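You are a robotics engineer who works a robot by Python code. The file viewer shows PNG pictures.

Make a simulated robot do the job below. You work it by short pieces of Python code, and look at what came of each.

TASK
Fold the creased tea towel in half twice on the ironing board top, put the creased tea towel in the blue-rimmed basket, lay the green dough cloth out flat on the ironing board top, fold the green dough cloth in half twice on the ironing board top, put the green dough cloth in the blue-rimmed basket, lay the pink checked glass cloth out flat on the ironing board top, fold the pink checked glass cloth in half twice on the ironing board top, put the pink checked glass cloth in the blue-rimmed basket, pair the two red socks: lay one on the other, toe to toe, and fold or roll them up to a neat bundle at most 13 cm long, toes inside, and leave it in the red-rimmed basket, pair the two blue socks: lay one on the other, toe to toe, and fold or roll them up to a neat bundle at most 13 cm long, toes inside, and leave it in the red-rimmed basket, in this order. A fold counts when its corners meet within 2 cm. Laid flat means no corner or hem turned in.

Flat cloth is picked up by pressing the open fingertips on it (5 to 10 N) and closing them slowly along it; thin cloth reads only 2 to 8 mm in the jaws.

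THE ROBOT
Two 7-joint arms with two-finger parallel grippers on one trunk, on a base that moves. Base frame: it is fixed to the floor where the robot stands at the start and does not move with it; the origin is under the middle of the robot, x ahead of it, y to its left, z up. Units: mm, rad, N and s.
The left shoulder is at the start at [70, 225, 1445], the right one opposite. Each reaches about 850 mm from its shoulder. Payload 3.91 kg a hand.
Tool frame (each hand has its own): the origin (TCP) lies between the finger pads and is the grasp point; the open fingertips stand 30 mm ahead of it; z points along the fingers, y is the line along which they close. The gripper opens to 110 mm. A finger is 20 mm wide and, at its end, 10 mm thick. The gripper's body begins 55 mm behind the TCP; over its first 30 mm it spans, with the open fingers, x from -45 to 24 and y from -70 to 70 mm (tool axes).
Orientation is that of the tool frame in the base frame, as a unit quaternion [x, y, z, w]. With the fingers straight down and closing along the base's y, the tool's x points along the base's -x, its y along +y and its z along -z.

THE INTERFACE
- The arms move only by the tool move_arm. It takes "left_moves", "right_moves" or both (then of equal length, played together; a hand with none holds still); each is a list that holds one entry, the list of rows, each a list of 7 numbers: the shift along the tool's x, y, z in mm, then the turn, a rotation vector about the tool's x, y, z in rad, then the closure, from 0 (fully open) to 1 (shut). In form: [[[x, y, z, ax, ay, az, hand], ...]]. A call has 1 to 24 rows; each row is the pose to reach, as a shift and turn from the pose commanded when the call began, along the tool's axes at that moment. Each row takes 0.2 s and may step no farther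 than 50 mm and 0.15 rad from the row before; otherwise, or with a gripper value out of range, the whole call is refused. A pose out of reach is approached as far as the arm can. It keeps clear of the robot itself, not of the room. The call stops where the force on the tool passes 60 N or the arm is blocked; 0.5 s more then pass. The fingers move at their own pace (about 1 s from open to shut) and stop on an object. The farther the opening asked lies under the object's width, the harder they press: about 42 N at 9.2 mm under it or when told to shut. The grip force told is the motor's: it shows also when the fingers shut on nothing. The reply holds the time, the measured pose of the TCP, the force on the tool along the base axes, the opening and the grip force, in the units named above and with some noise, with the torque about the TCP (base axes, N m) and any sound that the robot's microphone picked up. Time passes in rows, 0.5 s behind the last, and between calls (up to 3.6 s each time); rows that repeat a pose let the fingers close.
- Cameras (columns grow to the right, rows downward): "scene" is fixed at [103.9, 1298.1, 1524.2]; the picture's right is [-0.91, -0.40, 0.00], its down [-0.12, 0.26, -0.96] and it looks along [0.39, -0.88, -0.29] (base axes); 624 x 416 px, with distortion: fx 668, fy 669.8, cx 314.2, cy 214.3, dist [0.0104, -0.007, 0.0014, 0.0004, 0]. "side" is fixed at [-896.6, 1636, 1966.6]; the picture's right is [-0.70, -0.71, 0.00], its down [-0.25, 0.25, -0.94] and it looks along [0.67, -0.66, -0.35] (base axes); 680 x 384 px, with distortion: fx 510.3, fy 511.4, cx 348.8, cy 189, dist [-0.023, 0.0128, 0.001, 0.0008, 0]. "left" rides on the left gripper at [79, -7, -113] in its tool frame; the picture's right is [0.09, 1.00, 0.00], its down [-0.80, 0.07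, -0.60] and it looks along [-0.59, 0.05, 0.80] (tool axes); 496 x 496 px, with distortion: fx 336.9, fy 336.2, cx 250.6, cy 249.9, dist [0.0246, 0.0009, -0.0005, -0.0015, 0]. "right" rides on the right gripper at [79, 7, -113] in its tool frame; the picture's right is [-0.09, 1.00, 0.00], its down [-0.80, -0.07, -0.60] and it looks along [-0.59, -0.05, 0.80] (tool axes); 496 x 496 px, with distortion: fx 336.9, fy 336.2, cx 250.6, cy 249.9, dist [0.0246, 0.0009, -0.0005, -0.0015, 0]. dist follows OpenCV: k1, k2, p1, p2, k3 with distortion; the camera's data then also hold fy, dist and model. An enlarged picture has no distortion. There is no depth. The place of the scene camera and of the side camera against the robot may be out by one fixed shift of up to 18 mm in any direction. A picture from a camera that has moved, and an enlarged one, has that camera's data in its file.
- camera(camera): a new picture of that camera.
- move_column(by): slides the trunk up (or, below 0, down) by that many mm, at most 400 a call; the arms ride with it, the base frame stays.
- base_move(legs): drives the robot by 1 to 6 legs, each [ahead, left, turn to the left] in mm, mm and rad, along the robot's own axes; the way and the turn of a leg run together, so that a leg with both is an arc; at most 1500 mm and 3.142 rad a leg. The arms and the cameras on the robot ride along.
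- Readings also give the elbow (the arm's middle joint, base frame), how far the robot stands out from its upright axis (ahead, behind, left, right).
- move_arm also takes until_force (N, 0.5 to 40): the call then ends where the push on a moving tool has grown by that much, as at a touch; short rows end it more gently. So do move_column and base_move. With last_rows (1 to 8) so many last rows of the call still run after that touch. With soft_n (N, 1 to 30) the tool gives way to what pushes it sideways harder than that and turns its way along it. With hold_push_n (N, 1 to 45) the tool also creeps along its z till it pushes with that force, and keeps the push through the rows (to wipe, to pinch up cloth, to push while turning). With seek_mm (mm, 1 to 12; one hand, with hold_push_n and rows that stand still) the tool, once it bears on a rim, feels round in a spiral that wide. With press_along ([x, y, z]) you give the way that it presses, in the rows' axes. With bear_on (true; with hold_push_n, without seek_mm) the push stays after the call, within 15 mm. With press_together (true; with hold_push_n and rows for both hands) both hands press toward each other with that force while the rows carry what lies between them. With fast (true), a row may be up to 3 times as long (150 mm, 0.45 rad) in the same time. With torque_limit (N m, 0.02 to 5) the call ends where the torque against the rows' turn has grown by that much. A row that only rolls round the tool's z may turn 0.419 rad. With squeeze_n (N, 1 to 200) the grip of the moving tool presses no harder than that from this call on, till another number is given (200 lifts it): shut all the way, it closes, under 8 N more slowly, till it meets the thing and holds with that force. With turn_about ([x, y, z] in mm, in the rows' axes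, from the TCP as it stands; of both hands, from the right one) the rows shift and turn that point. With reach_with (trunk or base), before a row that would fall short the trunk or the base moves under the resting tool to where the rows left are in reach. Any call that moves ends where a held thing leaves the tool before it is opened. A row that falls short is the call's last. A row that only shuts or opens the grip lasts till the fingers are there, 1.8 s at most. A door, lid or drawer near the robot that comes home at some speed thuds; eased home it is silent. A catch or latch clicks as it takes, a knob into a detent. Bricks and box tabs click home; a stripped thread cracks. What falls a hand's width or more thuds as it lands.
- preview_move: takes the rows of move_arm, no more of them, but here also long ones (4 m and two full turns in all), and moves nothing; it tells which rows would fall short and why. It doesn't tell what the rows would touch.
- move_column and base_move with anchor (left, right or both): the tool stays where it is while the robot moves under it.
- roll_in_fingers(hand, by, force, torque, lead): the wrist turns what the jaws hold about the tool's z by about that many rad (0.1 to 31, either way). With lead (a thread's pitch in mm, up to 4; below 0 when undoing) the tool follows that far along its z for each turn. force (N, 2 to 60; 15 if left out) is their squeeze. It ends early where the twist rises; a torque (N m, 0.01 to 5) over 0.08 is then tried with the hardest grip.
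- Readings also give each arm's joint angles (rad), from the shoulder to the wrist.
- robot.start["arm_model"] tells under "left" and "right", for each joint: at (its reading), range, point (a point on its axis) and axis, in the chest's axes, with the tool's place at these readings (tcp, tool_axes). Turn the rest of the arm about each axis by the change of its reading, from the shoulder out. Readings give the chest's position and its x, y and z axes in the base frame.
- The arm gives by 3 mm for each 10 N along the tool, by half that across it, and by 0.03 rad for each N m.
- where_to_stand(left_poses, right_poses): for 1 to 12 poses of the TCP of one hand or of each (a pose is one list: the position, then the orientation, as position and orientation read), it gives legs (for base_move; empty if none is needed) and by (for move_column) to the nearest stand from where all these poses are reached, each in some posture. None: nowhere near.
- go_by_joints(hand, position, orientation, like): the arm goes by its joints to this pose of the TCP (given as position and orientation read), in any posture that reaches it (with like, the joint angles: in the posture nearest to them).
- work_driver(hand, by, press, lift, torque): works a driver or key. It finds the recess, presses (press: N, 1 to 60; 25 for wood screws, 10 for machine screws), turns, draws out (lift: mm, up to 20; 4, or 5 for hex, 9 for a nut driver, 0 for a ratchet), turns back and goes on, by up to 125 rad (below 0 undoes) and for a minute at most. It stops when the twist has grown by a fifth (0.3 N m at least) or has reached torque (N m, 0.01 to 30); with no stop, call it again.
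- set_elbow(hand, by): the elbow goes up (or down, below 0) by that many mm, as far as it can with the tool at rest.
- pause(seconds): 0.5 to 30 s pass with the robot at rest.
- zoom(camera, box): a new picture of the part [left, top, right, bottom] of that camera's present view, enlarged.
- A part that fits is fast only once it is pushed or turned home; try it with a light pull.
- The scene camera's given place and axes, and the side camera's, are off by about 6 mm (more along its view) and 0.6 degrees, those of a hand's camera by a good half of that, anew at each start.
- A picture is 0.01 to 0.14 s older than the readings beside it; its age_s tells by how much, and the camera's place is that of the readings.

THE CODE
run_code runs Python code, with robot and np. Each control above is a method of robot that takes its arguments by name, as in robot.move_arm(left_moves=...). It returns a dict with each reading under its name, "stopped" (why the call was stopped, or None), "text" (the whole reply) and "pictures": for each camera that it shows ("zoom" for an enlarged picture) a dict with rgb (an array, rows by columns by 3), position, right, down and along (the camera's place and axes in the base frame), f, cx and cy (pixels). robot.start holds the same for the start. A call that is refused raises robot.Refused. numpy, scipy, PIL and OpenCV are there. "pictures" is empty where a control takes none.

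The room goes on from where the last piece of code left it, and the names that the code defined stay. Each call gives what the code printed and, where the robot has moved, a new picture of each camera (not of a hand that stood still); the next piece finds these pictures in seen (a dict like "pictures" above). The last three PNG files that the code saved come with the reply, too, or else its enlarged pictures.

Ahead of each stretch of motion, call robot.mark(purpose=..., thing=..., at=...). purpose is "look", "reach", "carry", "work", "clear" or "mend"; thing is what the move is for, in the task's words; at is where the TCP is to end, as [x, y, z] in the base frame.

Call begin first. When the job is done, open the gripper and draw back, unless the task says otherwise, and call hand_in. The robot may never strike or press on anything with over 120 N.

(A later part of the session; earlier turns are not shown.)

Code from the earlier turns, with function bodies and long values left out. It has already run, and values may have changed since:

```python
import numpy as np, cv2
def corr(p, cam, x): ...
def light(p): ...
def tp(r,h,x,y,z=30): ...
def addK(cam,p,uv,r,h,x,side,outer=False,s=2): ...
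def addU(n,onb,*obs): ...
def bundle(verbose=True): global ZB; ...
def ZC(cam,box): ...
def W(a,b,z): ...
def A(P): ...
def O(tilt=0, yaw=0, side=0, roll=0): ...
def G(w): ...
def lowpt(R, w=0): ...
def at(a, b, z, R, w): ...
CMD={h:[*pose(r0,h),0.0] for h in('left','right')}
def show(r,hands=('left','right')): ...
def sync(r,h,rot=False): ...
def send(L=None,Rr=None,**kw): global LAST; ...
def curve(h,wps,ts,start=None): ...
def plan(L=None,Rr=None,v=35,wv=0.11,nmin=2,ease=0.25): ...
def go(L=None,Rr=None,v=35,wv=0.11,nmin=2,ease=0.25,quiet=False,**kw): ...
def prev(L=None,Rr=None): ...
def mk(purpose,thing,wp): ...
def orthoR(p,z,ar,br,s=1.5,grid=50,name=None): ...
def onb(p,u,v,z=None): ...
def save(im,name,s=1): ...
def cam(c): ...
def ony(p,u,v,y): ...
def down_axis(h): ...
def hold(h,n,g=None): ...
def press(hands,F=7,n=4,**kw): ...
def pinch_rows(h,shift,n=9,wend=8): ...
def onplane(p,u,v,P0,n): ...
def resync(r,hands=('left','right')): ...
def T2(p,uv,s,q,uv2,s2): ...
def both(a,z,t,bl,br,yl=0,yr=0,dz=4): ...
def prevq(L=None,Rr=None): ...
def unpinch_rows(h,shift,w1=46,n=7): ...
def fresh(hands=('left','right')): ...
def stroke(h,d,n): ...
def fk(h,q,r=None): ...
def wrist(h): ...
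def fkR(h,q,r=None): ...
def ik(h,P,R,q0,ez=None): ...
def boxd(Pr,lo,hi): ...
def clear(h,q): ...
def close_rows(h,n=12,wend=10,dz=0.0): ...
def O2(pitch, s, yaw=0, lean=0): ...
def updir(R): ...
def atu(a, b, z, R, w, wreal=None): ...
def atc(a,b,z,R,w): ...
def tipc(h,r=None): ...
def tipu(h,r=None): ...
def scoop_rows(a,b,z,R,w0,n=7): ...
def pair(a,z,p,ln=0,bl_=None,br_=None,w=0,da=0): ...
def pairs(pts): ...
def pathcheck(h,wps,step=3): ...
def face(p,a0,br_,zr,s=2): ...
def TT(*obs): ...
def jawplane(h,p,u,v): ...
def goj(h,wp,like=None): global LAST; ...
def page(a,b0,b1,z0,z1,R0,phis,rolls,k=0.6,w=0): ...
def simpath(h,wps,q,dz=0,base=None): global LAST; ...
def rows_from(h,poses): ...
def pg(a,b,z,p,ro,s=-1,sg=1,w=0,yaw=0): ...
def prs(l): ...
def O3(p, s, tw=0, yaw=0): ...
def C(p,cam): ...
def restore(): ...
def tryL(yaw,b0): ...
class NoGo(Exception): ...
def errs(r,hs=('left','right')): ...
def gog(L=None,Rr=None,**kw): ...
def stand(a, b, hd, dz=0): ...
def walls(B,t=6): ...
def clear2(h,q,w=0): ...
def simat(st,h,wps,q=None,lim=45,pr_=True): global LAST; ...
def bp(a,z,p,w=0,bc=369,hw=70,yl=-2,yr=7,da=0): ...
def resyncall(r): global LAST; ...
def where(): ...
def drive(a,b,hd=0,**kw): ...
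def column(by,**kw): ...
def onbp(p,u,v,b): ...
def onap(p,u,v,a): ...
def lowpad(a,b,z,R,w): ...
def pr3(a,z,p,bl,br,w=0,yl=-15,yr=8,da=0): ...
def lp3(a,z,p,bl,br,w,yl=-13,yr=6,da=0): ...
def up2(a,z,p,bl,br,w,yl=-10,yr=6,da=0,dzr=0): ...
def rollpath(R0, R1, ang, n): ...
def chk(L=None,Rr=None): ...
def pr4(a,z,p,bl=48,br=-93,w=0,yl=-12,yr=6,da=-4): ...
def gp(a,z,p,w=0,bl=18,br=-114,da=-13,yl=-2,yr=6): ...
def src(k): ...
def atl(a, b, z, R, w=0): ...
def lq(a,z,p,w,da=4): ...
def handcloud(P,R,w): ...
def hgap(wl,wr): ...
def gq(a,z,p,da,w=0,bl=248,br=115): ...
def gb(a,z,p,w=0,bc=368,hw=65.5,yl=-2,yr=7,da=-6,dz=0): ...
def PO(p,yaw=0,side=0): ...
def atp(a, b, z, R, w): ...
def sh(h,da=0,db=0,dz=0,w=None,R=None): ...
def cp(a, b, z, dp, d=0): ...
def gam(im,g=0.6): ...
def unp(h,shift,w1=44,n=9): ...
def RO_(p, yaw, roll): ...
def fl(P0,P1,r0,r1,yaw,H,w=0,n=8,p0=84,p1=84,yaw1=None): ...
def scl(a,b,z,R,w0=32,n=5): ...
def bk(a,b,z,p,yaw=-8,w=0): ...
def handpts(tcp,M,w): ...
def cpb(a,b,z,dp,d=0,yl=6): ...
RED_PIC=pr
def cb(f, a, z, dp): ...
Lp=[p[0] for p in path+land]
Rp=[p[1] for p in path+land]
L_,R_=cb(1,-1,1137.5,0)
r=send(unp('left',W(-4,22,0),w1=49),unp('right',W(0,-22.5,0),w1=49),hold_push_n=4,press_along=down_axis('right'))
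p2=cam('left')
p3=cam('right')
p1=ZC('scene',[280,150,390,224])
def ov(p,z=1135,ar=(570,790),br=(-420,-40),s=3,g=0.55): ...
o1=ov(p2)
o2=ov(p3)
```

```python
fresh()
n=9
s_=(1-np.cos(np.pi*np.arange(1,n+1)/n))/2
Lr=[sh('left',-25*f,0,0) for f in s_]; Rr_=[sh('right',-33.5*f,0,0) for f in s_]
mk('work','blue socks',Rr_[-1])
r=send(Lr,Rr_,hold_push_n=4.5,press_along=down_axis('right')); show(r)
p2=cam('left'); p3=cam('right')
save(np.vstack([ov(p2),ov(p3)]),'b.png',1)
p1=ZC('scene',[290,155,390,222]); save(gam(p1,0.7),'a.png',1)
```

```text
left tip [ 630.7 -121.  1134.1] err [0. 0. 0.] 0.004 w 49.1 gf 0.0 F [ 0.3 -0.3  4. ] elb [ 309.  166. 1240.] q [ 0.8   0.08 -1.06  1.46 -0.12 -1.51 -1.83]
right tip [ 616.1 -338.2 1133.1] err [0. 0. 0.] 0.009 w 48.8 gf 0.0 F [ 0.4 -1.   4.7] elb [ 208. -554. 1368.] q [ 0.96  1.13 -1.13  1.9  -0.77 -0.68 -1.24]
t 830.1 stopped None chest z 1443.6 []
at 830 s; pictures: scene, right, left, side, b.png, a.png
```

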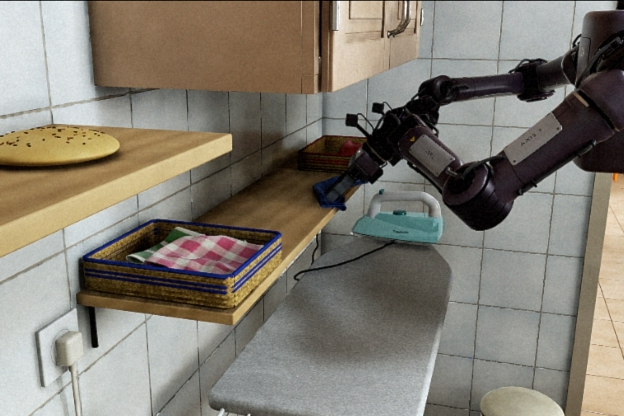

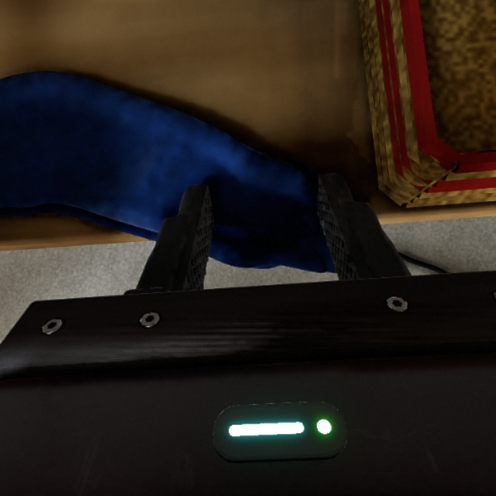

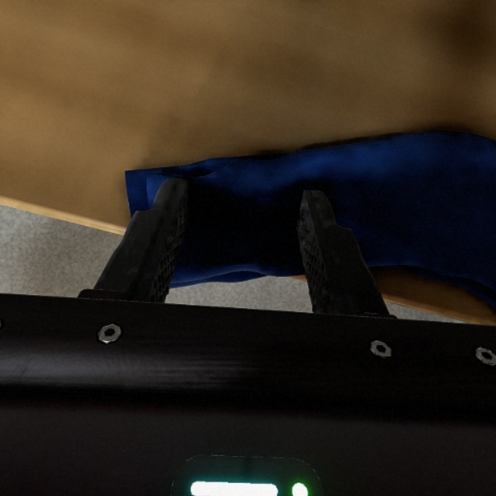

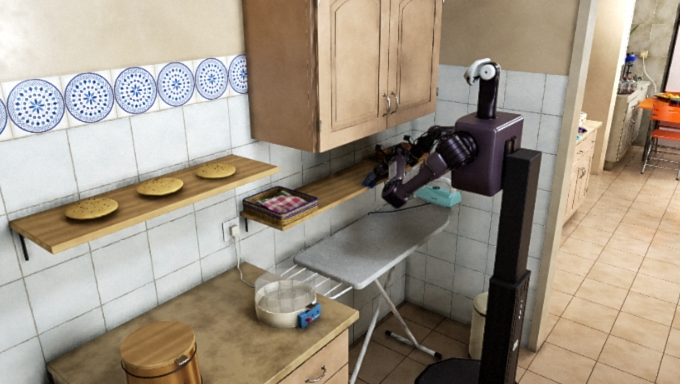

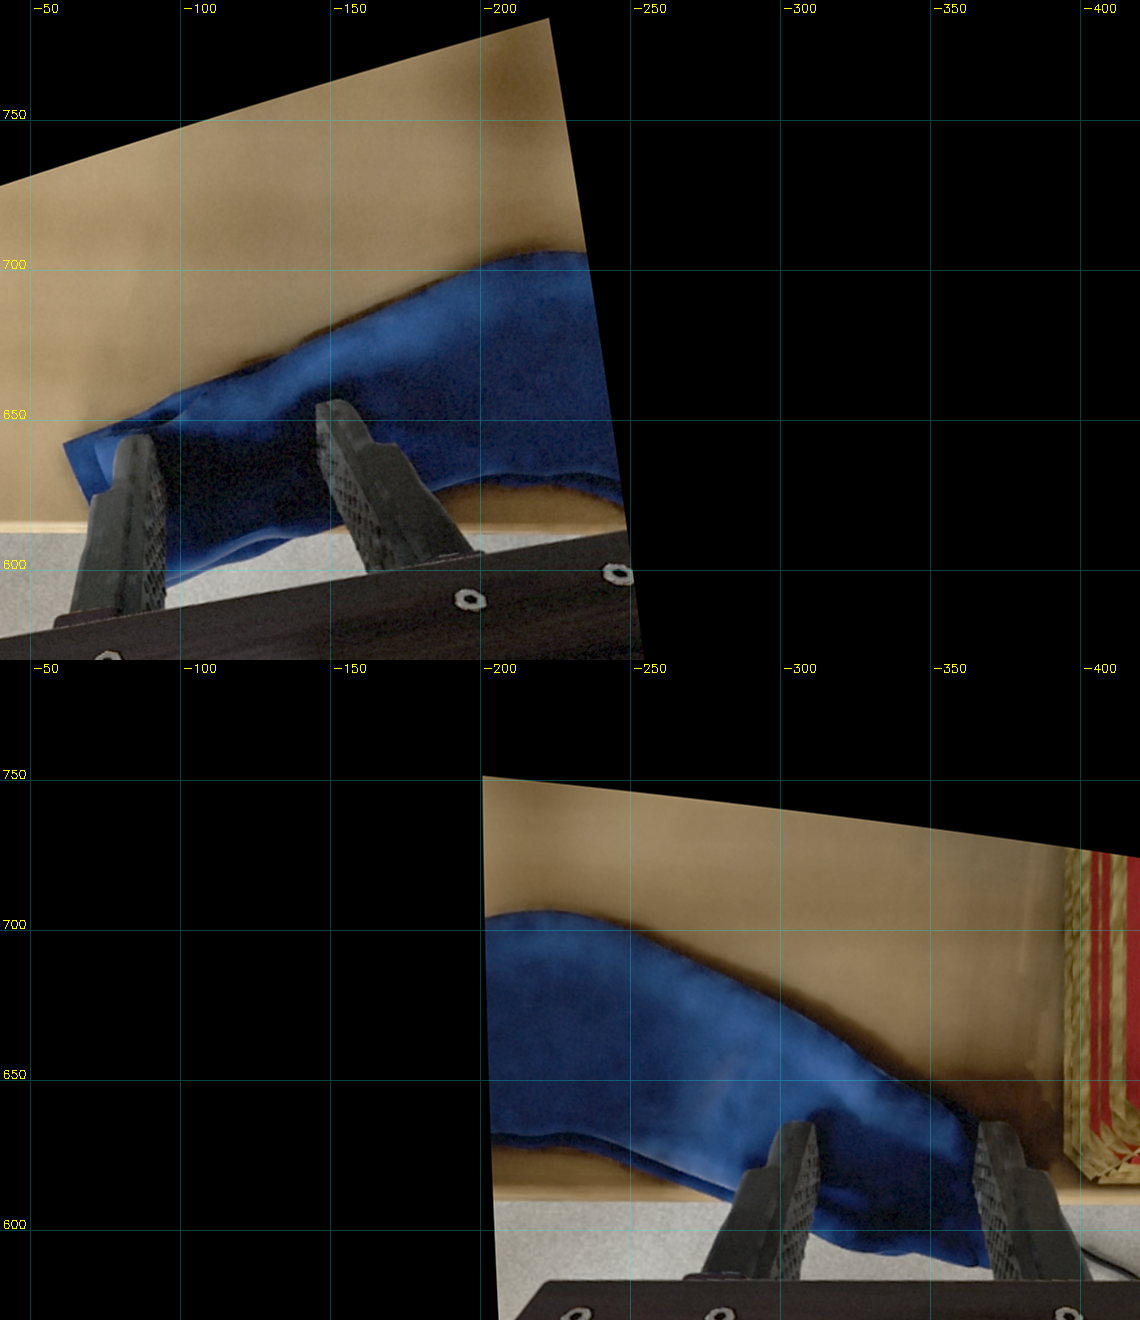

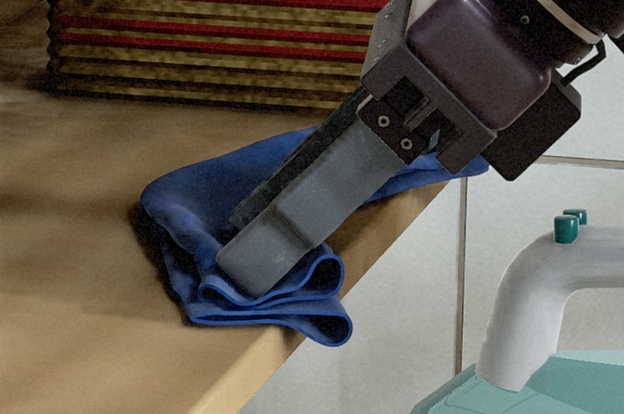

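```python
fresh()
Lw=[sh('left',0,2,16),atp(630,-80,1190,PO(50,-2),44),atp(650,30,1228,PO(60,-30),44)]
Rw=[sh('right',0,0,10),atp(612,-336,1160,PO(50),49)]
roll=[atc(572,-337,1172,RO_(68,-5,35),52),atc(555,-339,1158,RO_(80,-12,100),55),atc(552,-340,1150,RO_(84,-16,160),55),atc(556,-342,1145,RO_(84,-16,220),55),lowpad(574,-340,1112,RO_(84,-16,270),55)]
simat(None,'left',Lw); q=simat(None,'right',Rw+roll)
print(prevq(Lw,None),prevq(None,Rw+roll))
```

```text
l 0.0 [0.8, 0.07, -1.02, 1.47, -0.14, -1.54, -1.86] el [311.0, 161.0, 1242.0] wr [487.0, -144.0, 1315.0] {'shelf': 18}
   l 0.0 [0.71, 0.25, -0.89, 1.74, -0.26, -1.42, -1.99] el [289.0, 216.0, 1229.0] wr [468.0, -74.0, 1339.0] {'cup': 37}
   l 0.0 [0.61, 0.69, -0.54, 1.87, -0.78, -0.61, -1.93] el [240.0, 341.0, 1260.0] wr [489.0, 123.0, 1347.0] {'cup': 11}
   r 0.0 [0.98, 1.12, -1.12, 1.89, -0.83, -0.67, -1.21] el [213.0, -554.0, 1368.0] wr [470.0, -338.0, 1308.0] {'shelf': 11, 'cup': 39, 'rb': 23}
   r 0.0 [0.95, 1.19, -1.14, 1.99, -0.66, -0.73, -1.27] el [195.0, -564.0, 1375.0] wr [450.0, -336.0, 1309.0] {'shelf': 28, 'rb': 29}
   r 0.0 [0.66, 1.29, -1.34, 2.18, 0.5, -0.88, -1.37] el [152.0, -575.0, 1365.0] wr [369.0, -319.0, 1254.0] {}
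   r 0.0 [0.38, 1.02, -1.3, 2.06, 1.21, -0.7, -0.82] el [154.0, -537.0, 1283.0] wr [343.0, -294.0, 1196.0] {}
   r 0.0 [0.26, 0.88, -1.21, 1.98, 1.32, -0.59, 0.09] el [146.0, -512.0, 1247.0] wr [342.0, -280.0, 1173.0] {}
   r 0.0 [0.17, 0.85, -1.08, 1.96, 1.25, -0.55, 1.14] el [130.0, -505.0, 1236.0] wr [346.0, -282.0, 1168.0] {}
   r 0.0 [0.1, 0.76, -0.93, 1.9, 1.12, -0.51, 2.0] el [122.0, -487.0, 1218.0] wr [366.0, -281.0, 1162.0] {'shelf': 34}
ok ok
at 830 s; pictures: scene, side
```

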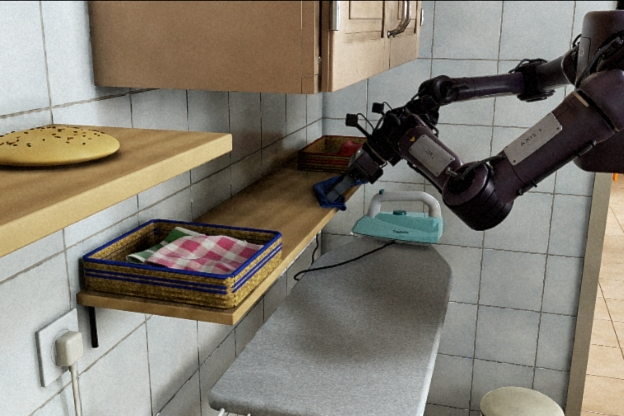

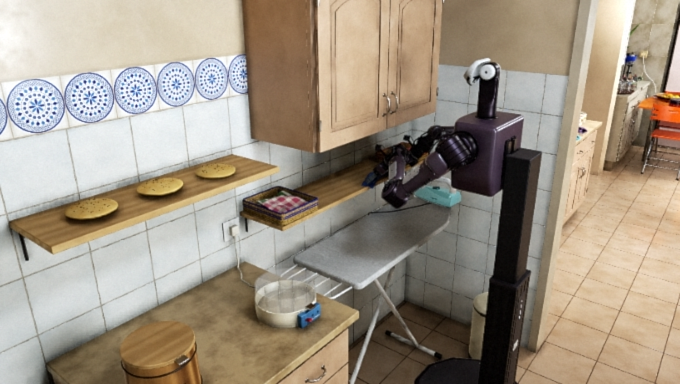

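```python
Lw=[sh('left',0,2,16),atp(628,-80,1185,PO(50,-2),44),atp(640,25,1215,PO(60,-30),44)]
Rw=[sh('right',0,0,9),atp(614,-337,1152,PO(47),49),atp(612,-336,1160,PO(50),49)]
mk('clear','blue socks',Rw[-1])
r=gog(Lw,Rw,v=30,wv=0.11)
p2=cam('left'); p3=cam('right')
save(np.vstack([ov(p2),ov(p3)]),'b.png',1)
p1=ZC('scene',[296,160,378,214]); save(gam(p1,0.7),'a.png',1)
```

```text
left tip [ 639.5   25.2 1214.7] err [-0.5  0.4 -0.4] 0.006 w 44.0 gf 0.1 F [0.9 0.5 1.5] elb [ 210.  281. 1197.] q [ 0.39  0.43 -0.25  1.91 -0.88 -0.76 -2.18]
right tip [ 610.8 -336.4 1156.5] err [-1.1 -0.5 -3.4] 0.006 w 49.1 gf 0.0 F [-2.1  0.4 -1.2] elb [ 190. -563. 1377.] q [ 0.94  1.21 -1.13  2.   -0.65 -0.72 -1.27]
t 832.8 stopped None chest z 1443.5 []
at 833 s; pictures: scene, right, left, side, b.png, a.png
```

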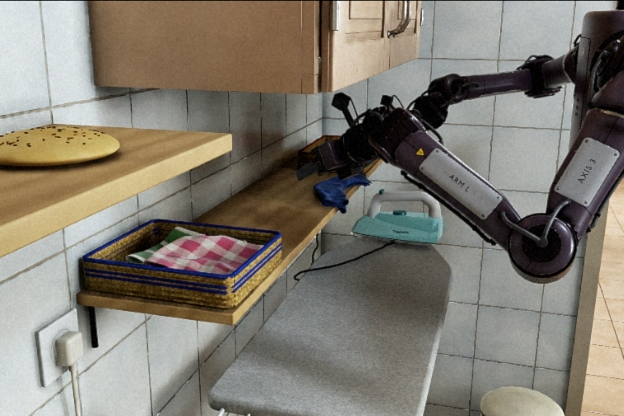

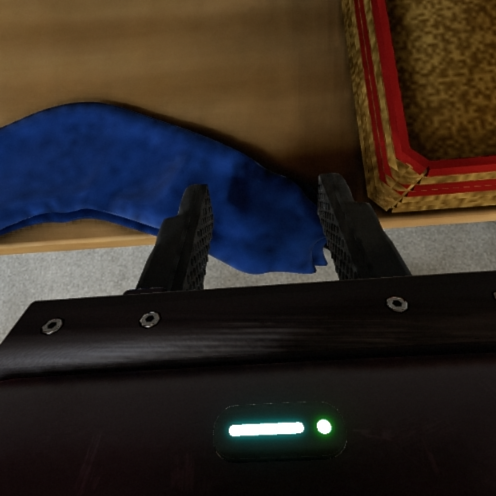

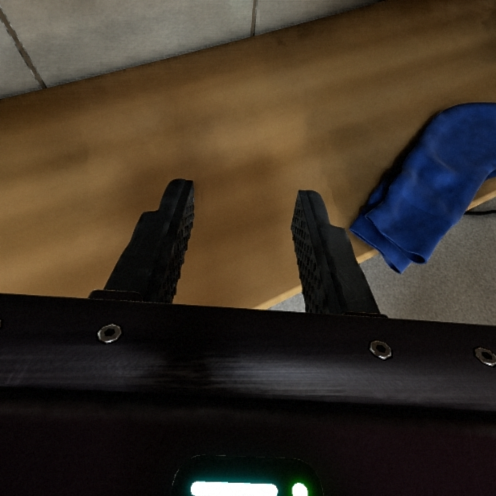

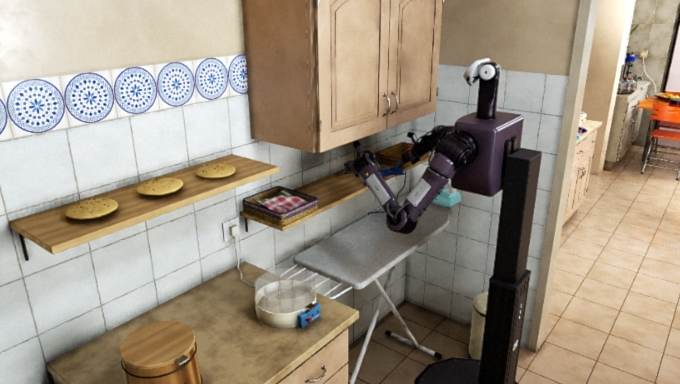

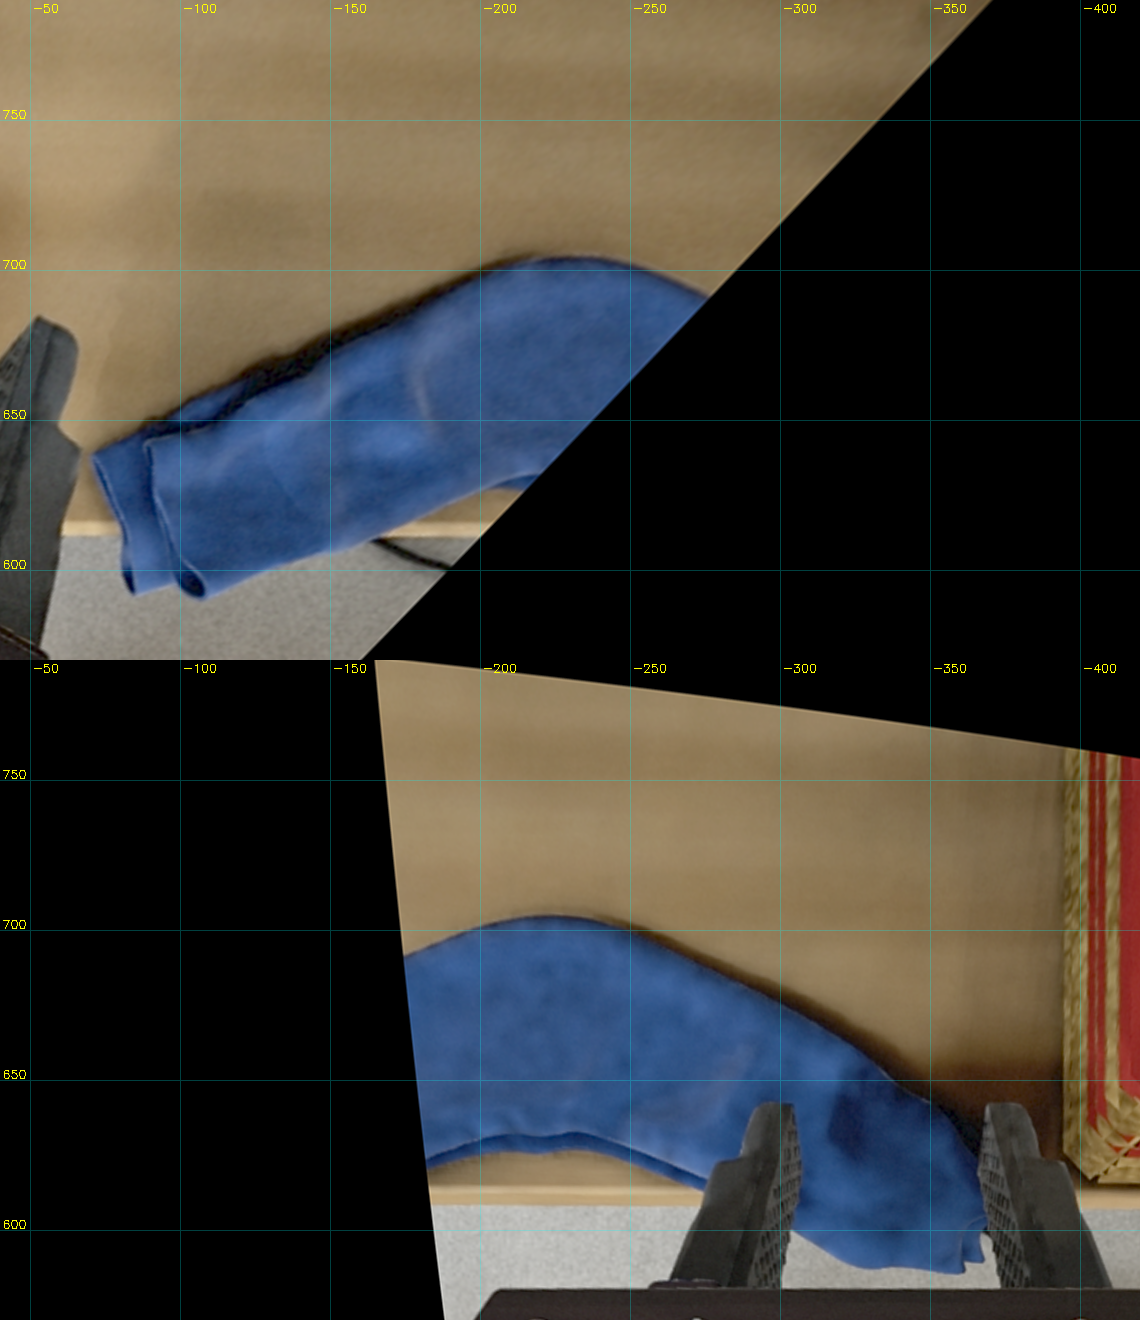

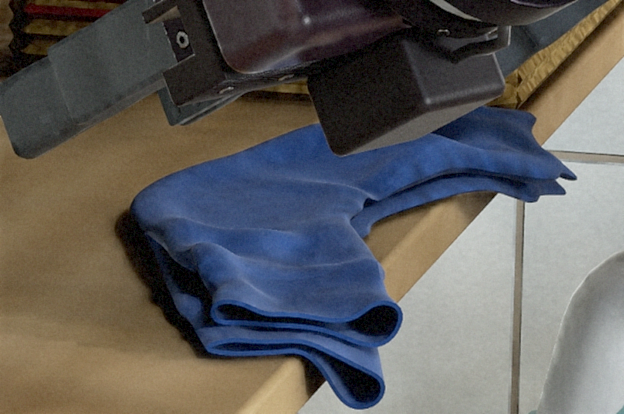

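```python
roll=[atc(572,-337,1172,RO_(68,-5,35),52),atc(555,-339,1158,RO_(80,-12,100),55),atc(552,-340,1150,RO_(84,-16,160),55),atc(556,-342,1145,RO_(84,-16,220),55),lowpad(574,-340,1110,RO_(84,-16,270),55),lowpad(588,-345,1105,RO_(84,-16,270),55)]
mk('reach','blue socks',roll[-1])
r=gog(None,roll,v=30,wv=0.13)
p3=cam('right'); save(gam(p3,0.6),'b.png',2)
p1=ZC('scene',[316,160,398,214]); save(gam(p1,0.7),'a.png',1)
print(tipc('right'))
```

```text
right tip [ 589.5 -346.7 1128. ] err [-1.2 -0.7 -4.4] 0.006 w 55.0 gf 0.1 F [-1.7  0.2 -0.7] elb [ 106. -470. 1205.] q [ 0.03  0.7  -0.8   1.86  1.02 -0.44  2.  ]
t 842.7 stopped None chest z 1443.2 []
[ 589.5 -346.7 1128. ]
at 843 s; pictures: scene, right, side, b.png, a.png
```

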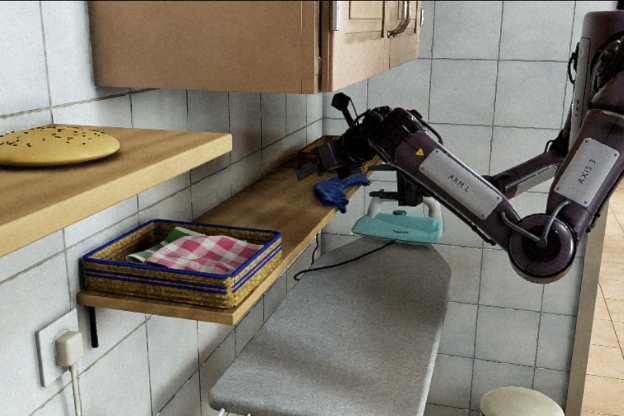

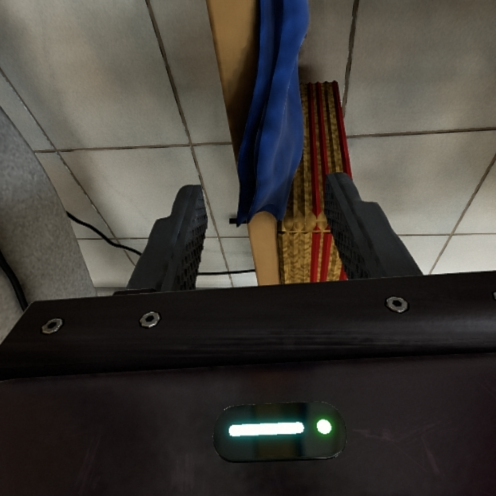

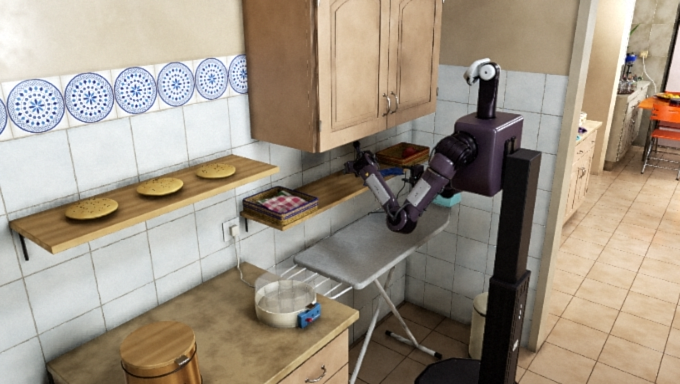

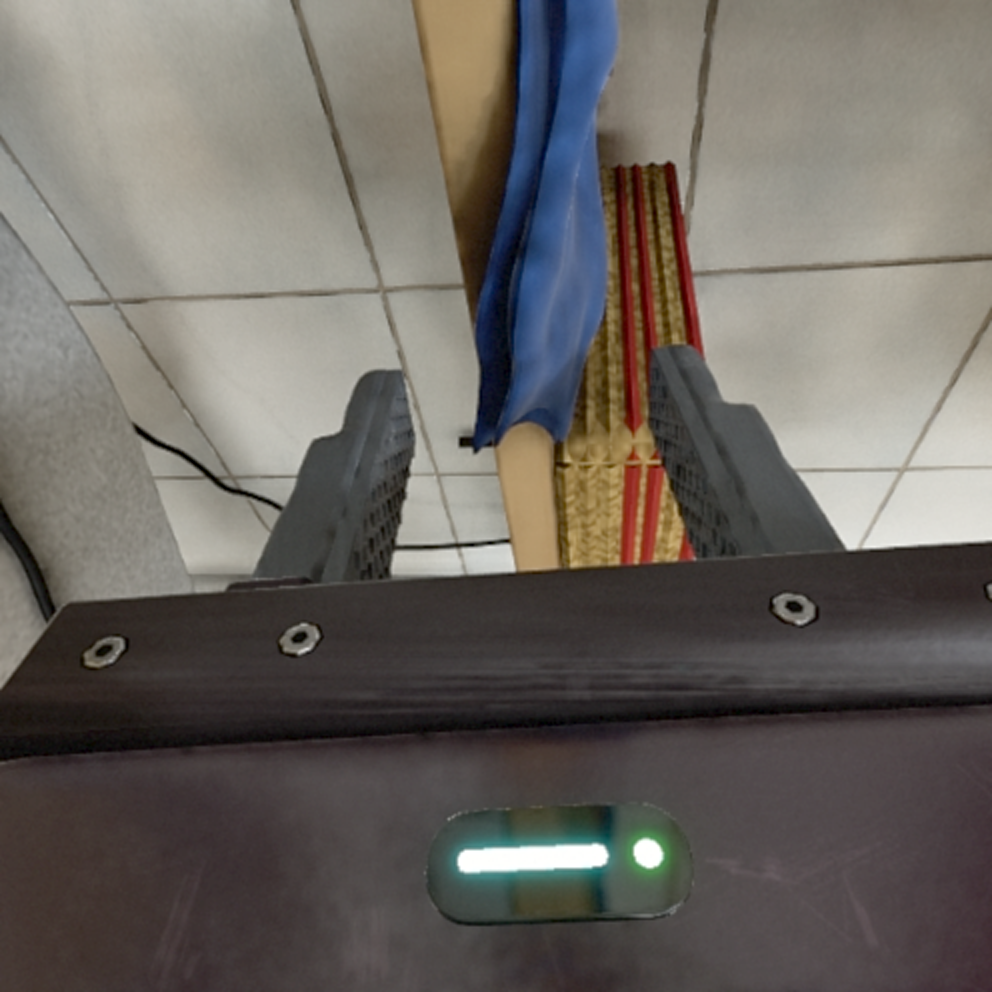

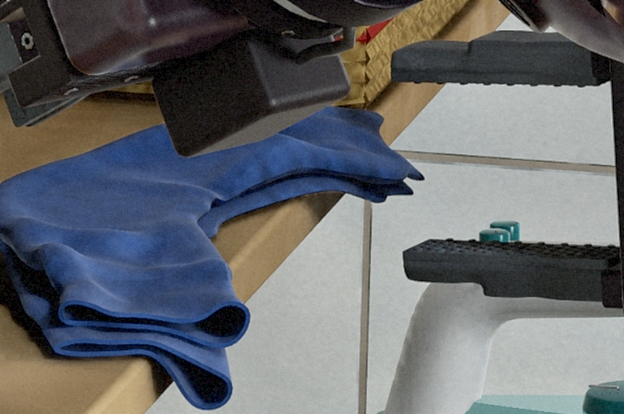

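```python
Rt=RO_(84,-16,270)
wp=[lowpad(601,-348,1111,Rt,55),lowpad(604.5,-349,1120,Rt,46),lowpad(605,-349,1134,Rt,32)]
mk('reach','blue socks',wp[-1])
r=gog(None,wp,v=10,quiet=True)
r=send(None,scl(605,-349,1134,Rt)); show(r,['right'])
p3=cam('right'); save(gam(p3,0.6),'b.png',2)
p1=ZC('scene',[316,160,398,214]); save(gam(p1,0.7),'a.png',1)
print(tipc('right'))
```

```text
right tip [ 604.4 -349.9 1132.6] err [-0.8 -0.9 -3.3] 0.003 w 3.3 gf 42.1 F [-0.  -0.9 -0.3] elb [ 116. -472. 1207.] q [ 0.07  0.7  -0.79  1.83  0.98 -0.46  2.03]
t 846.6 stopped None chest z 1443.8 []
[ 604.4 -349.9 1132.6]
at 847 s; pictures: scene, right, side, b.png, a.png
```

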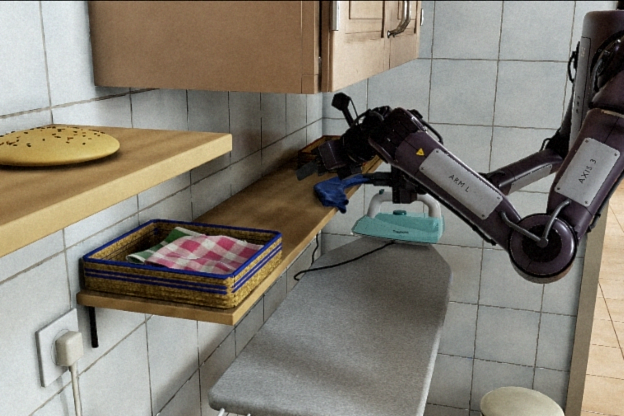

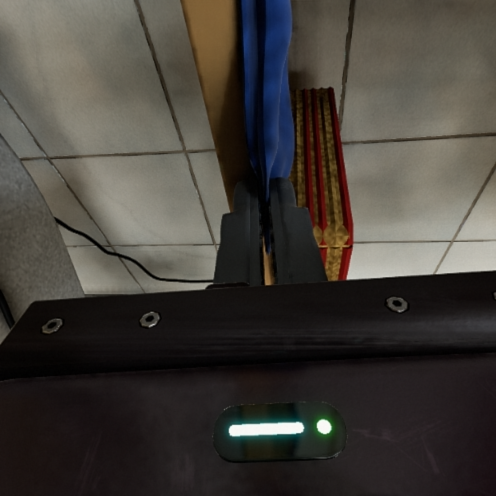

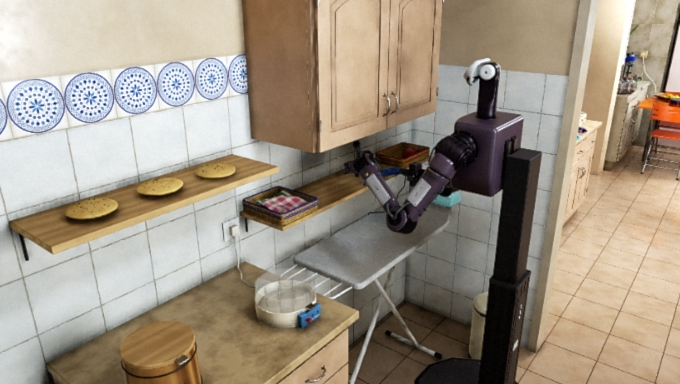

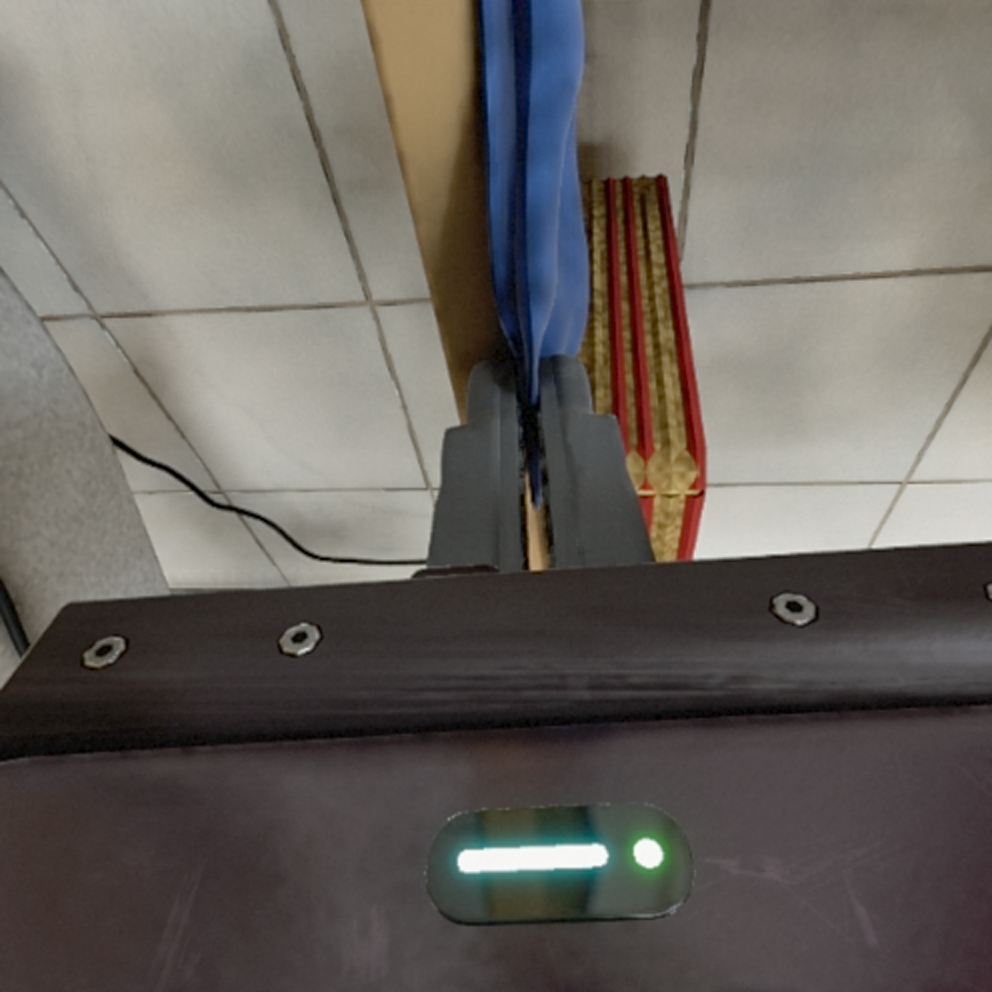

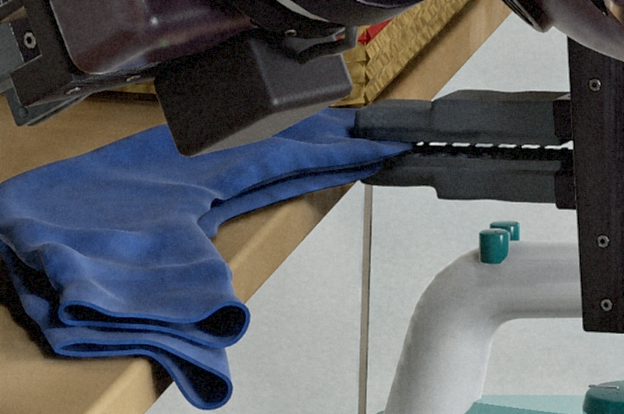

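```python
p=RED_PIC
q=dict(p); q['rgb']=gam(p,0.6)
o=orthoR(q,1148,(620,770),(-690,-510),5)
save(o,'a.png',1); save(gam(p,0.6),'b.png',2)
print(A(p['position']),A(p['along']))
```

```text
[ 577.41459397 -590.69763036 1360.33592449] [ 0.33660783  0.04985386 -0.94032429]
at 847 s; pictures: a.png, b.png
```

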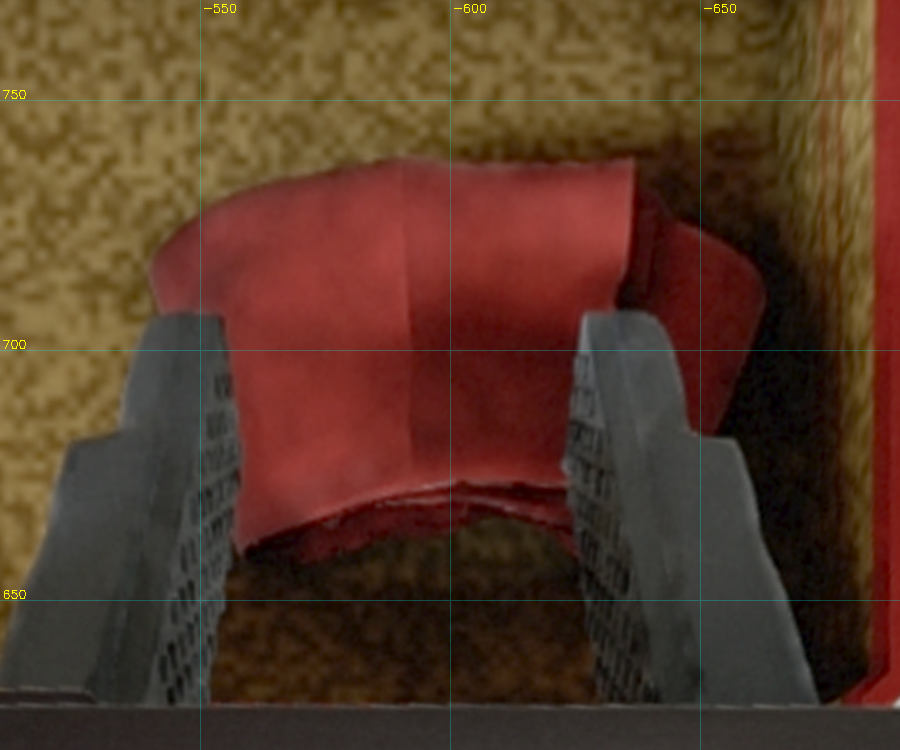

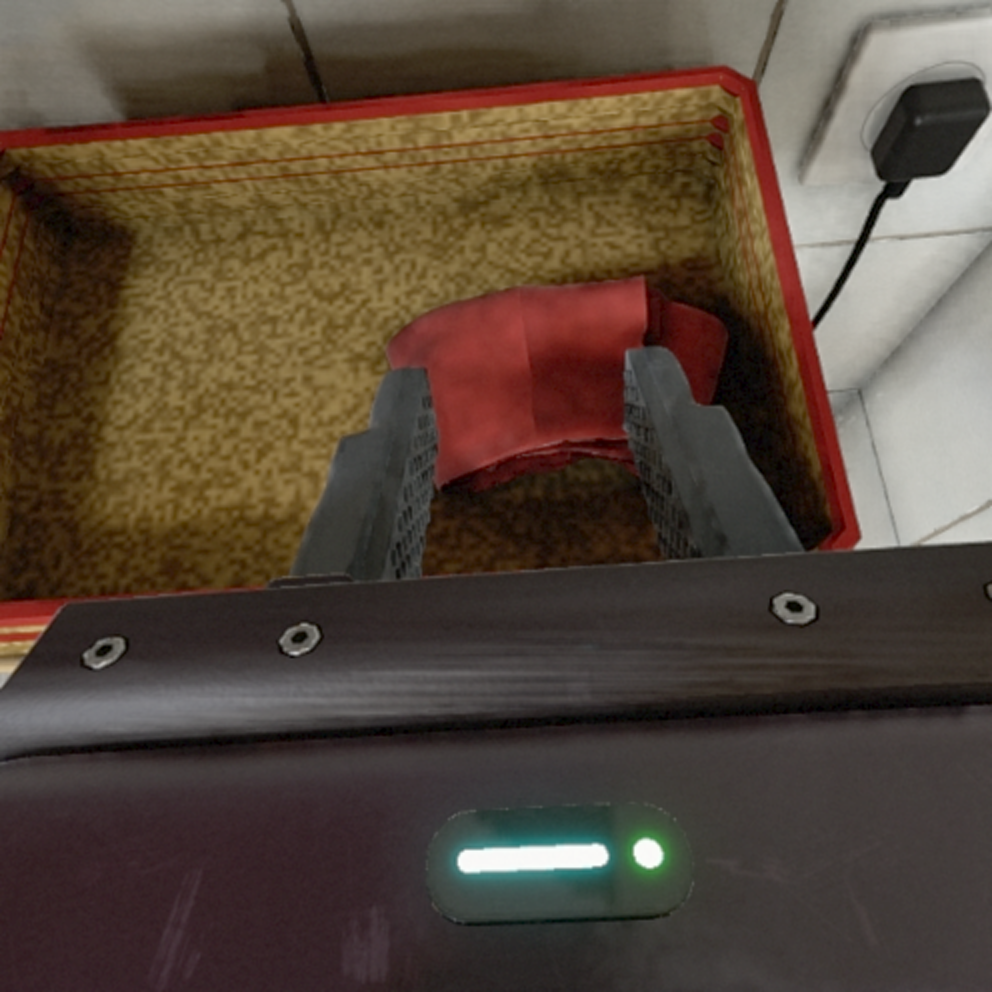

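```python
def rf(a,b,z,p,yaw,roll,w=0): return atc(a,b,z,RO_(p,yaw,roll),w)
T1=[rf(605,-347,1156,84,-16,256),rf(608,-335,1177,84,-16,232),rf(614,-313,1195,84,-15,205),rf(623,-284,1203,84,-14,178),rf(634,-252,1203,83,-13,150),rf(648,-220,1197,78,-12,120),rf(660,-200,1188,72,-11,99),rf(665,-193,1178,66,-10,90)]
T2=[rf(657,-193,1167,55,-10,90),rf(647,-194,1155,43,-10,90)]
simat(None,'right',T1+T2); print(prevq(None,T1+T2))
print([hgap(CMD['left'],w) for w in T1+T2])
```

```text
r 0.0 [0.12, 0.73, -0.82, 1.88, 1.0, -0.53, 1.77] el [127.0, -480.0, 1214.0] wr [395.0, -287.0, 1179.0] {'shelf': 13, 'rb': 44}
   r 0.0 [0.2, 0.75, -0.9, 1.92, 1.06, -0.61, 1.31] el [144.0, -483.0, 1220.0] wr [398.0, -275.0, 1200.0] {'shelf': 31}
   r 0.0 [0.3, 0.74, -0.99, 1.93, 1.11, -0.67, 0.8] el [165.0, -480.0, 1225.0] wr [403.0, -256.0, 1218.0] {}
   r 0.0 [0.41, 0.69, -1.09, 1.9, 1.16, -0.72, 0.3] el [191.0, -467.0, 1225.0] wr [411.0, -231.0, 1226.0] {}
   r 0.0 [0.52, 0.62, -1.19, 1.85, 1.2, -0.78, -0.2] el [218.0, -451.0, 1227.0] wr [421.0, -203.0, 1230.0] {}
   r 0.0 [0.66, 0.58, -1.3, 1.79, 1.18, -0.94, -0.67] el [250.0, -437.0, 1240.0] wr [438.0, -175.0, 1243.0] {}
   r 0.0 [0.75, 0.57, -1.33, 1.76, 1.0, -1.09, -0.87] el [268.0, -435.0, 1254.0] wr [455.0, -160.0, 1256.0] {}
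   r 0.0 [0.7, 0.56, -1.2, 1.77, 0.75, -1.16, -0.92] el [262.0, -434.0, 1247.0] wr [467.0, -158.0, 1267.0] {'shelf': 37}
   r 0.0 [0.53, 0.45, -0.88, 1.79, 0.51, -1.28, -1.0] el [238.0, -406.0, 1212.0] wr [479.0, -162.0, 1293.0] {'shelf': 27}
   r 0.0 [0.45, 0.28, -0.64, 1.77, 0.39, -1.43, -1.14] el [228.0, -361.0, 1188.0] wr [499.0, -168.0, 1316.0] {'shelf': 16}
ok
[227, 234, 219, 184, 151, 141, 133, 127, 127, 128]
at 847 s; pictures: scene, side
```

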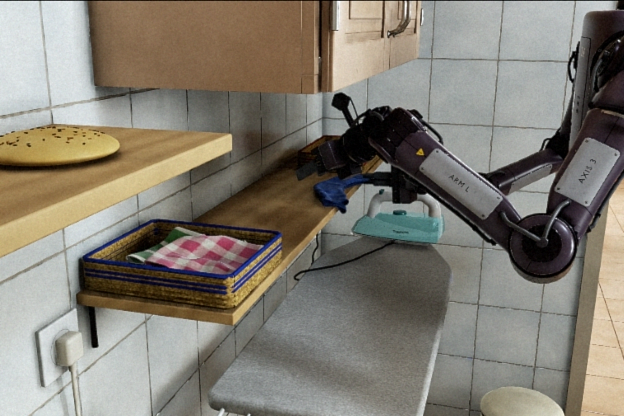

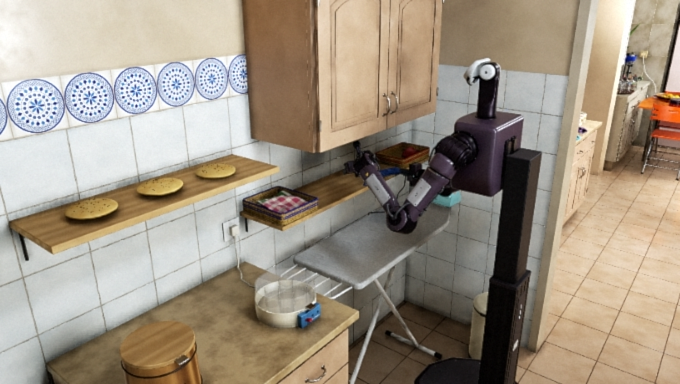

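```python
mk('work','blue socks',T2[-1])
r=gog(None,T1+T2,v=22,wv=0.12)
p3=cam('right'); p2=cam('left'); save(np.hstack([gam(p2,0.6),gam(p3,0.6)]),'b.png',1.5)
p1=ZC('scene',[296,160,378,214]); save(gam(p1,0.7),'a.png',1)
print(tipc('right'))
```

```text
right tip [ 645.6 -194.9 1150.8] err [-1.5 -0.9 -4.2] 0.002 w 3.3 gf 41.6 F [-1.3 -0.   0.5] elb [ 223. -370. 1189.] q [ 0.44  0.31 -0.63  1.8   0.26 -1.44 -1.02]
t 854.5 stopped None chest z 1443.9 []
[ 645.6 -194.9 1150.8]
at 855 s; pictures: scene, right, side, b.png, a.png
```

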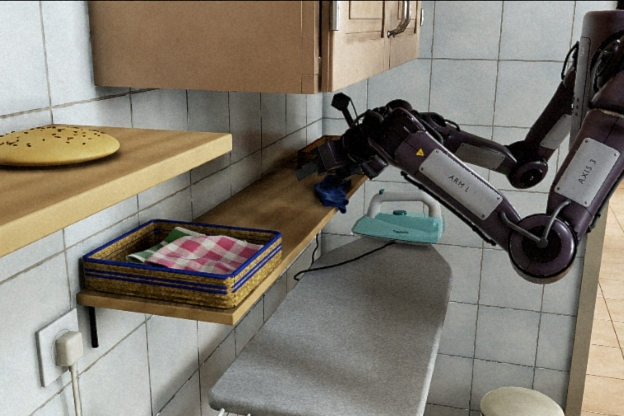

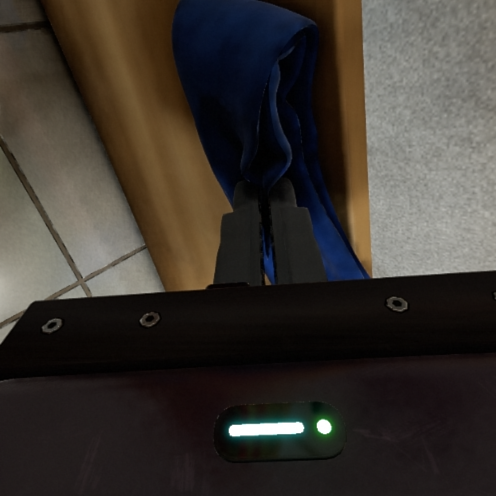

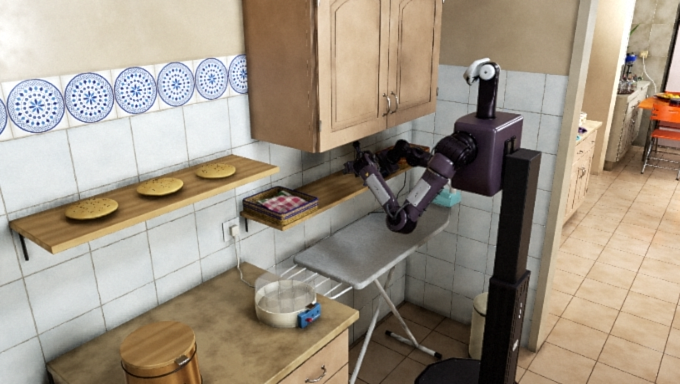

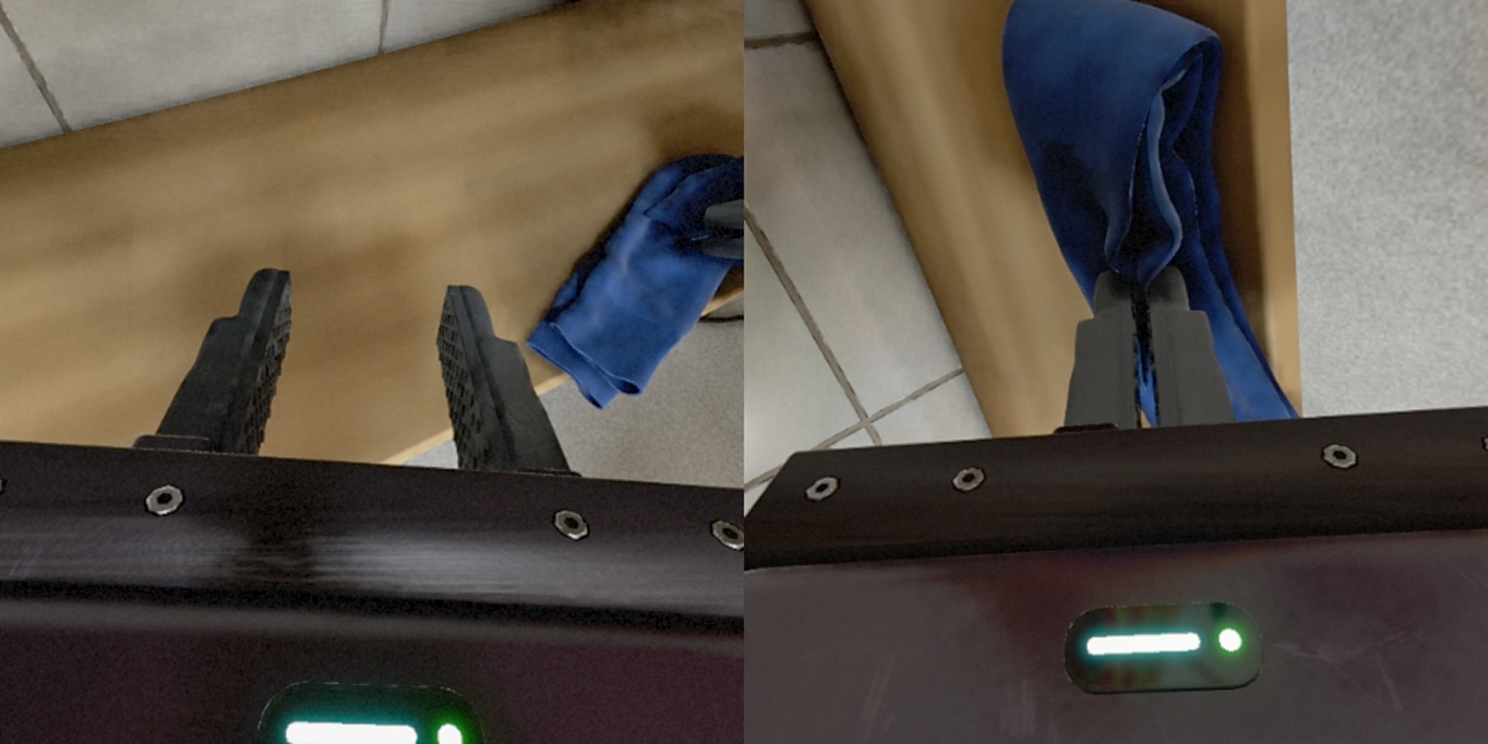

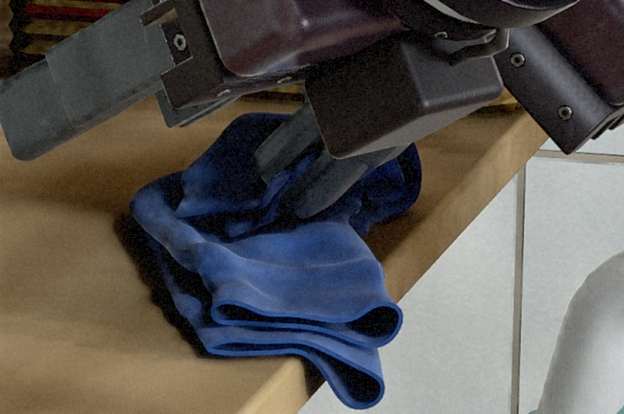

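```python
pz=ZC('left',[396,80,496,200]); save(gam(pz,0.55),'a.png',1.5)
save(ov(p3,1146,(590,740),(-330,-150),5),'b.png',1)
print(onb(p3,318,30,1146),onb(p3,180,5,1146))
```

```text
[ 609.9 -256.5 1146. ] [ 676.9 -278.7 1146. ]
at 855 s; pictures: a.png, b.png
```

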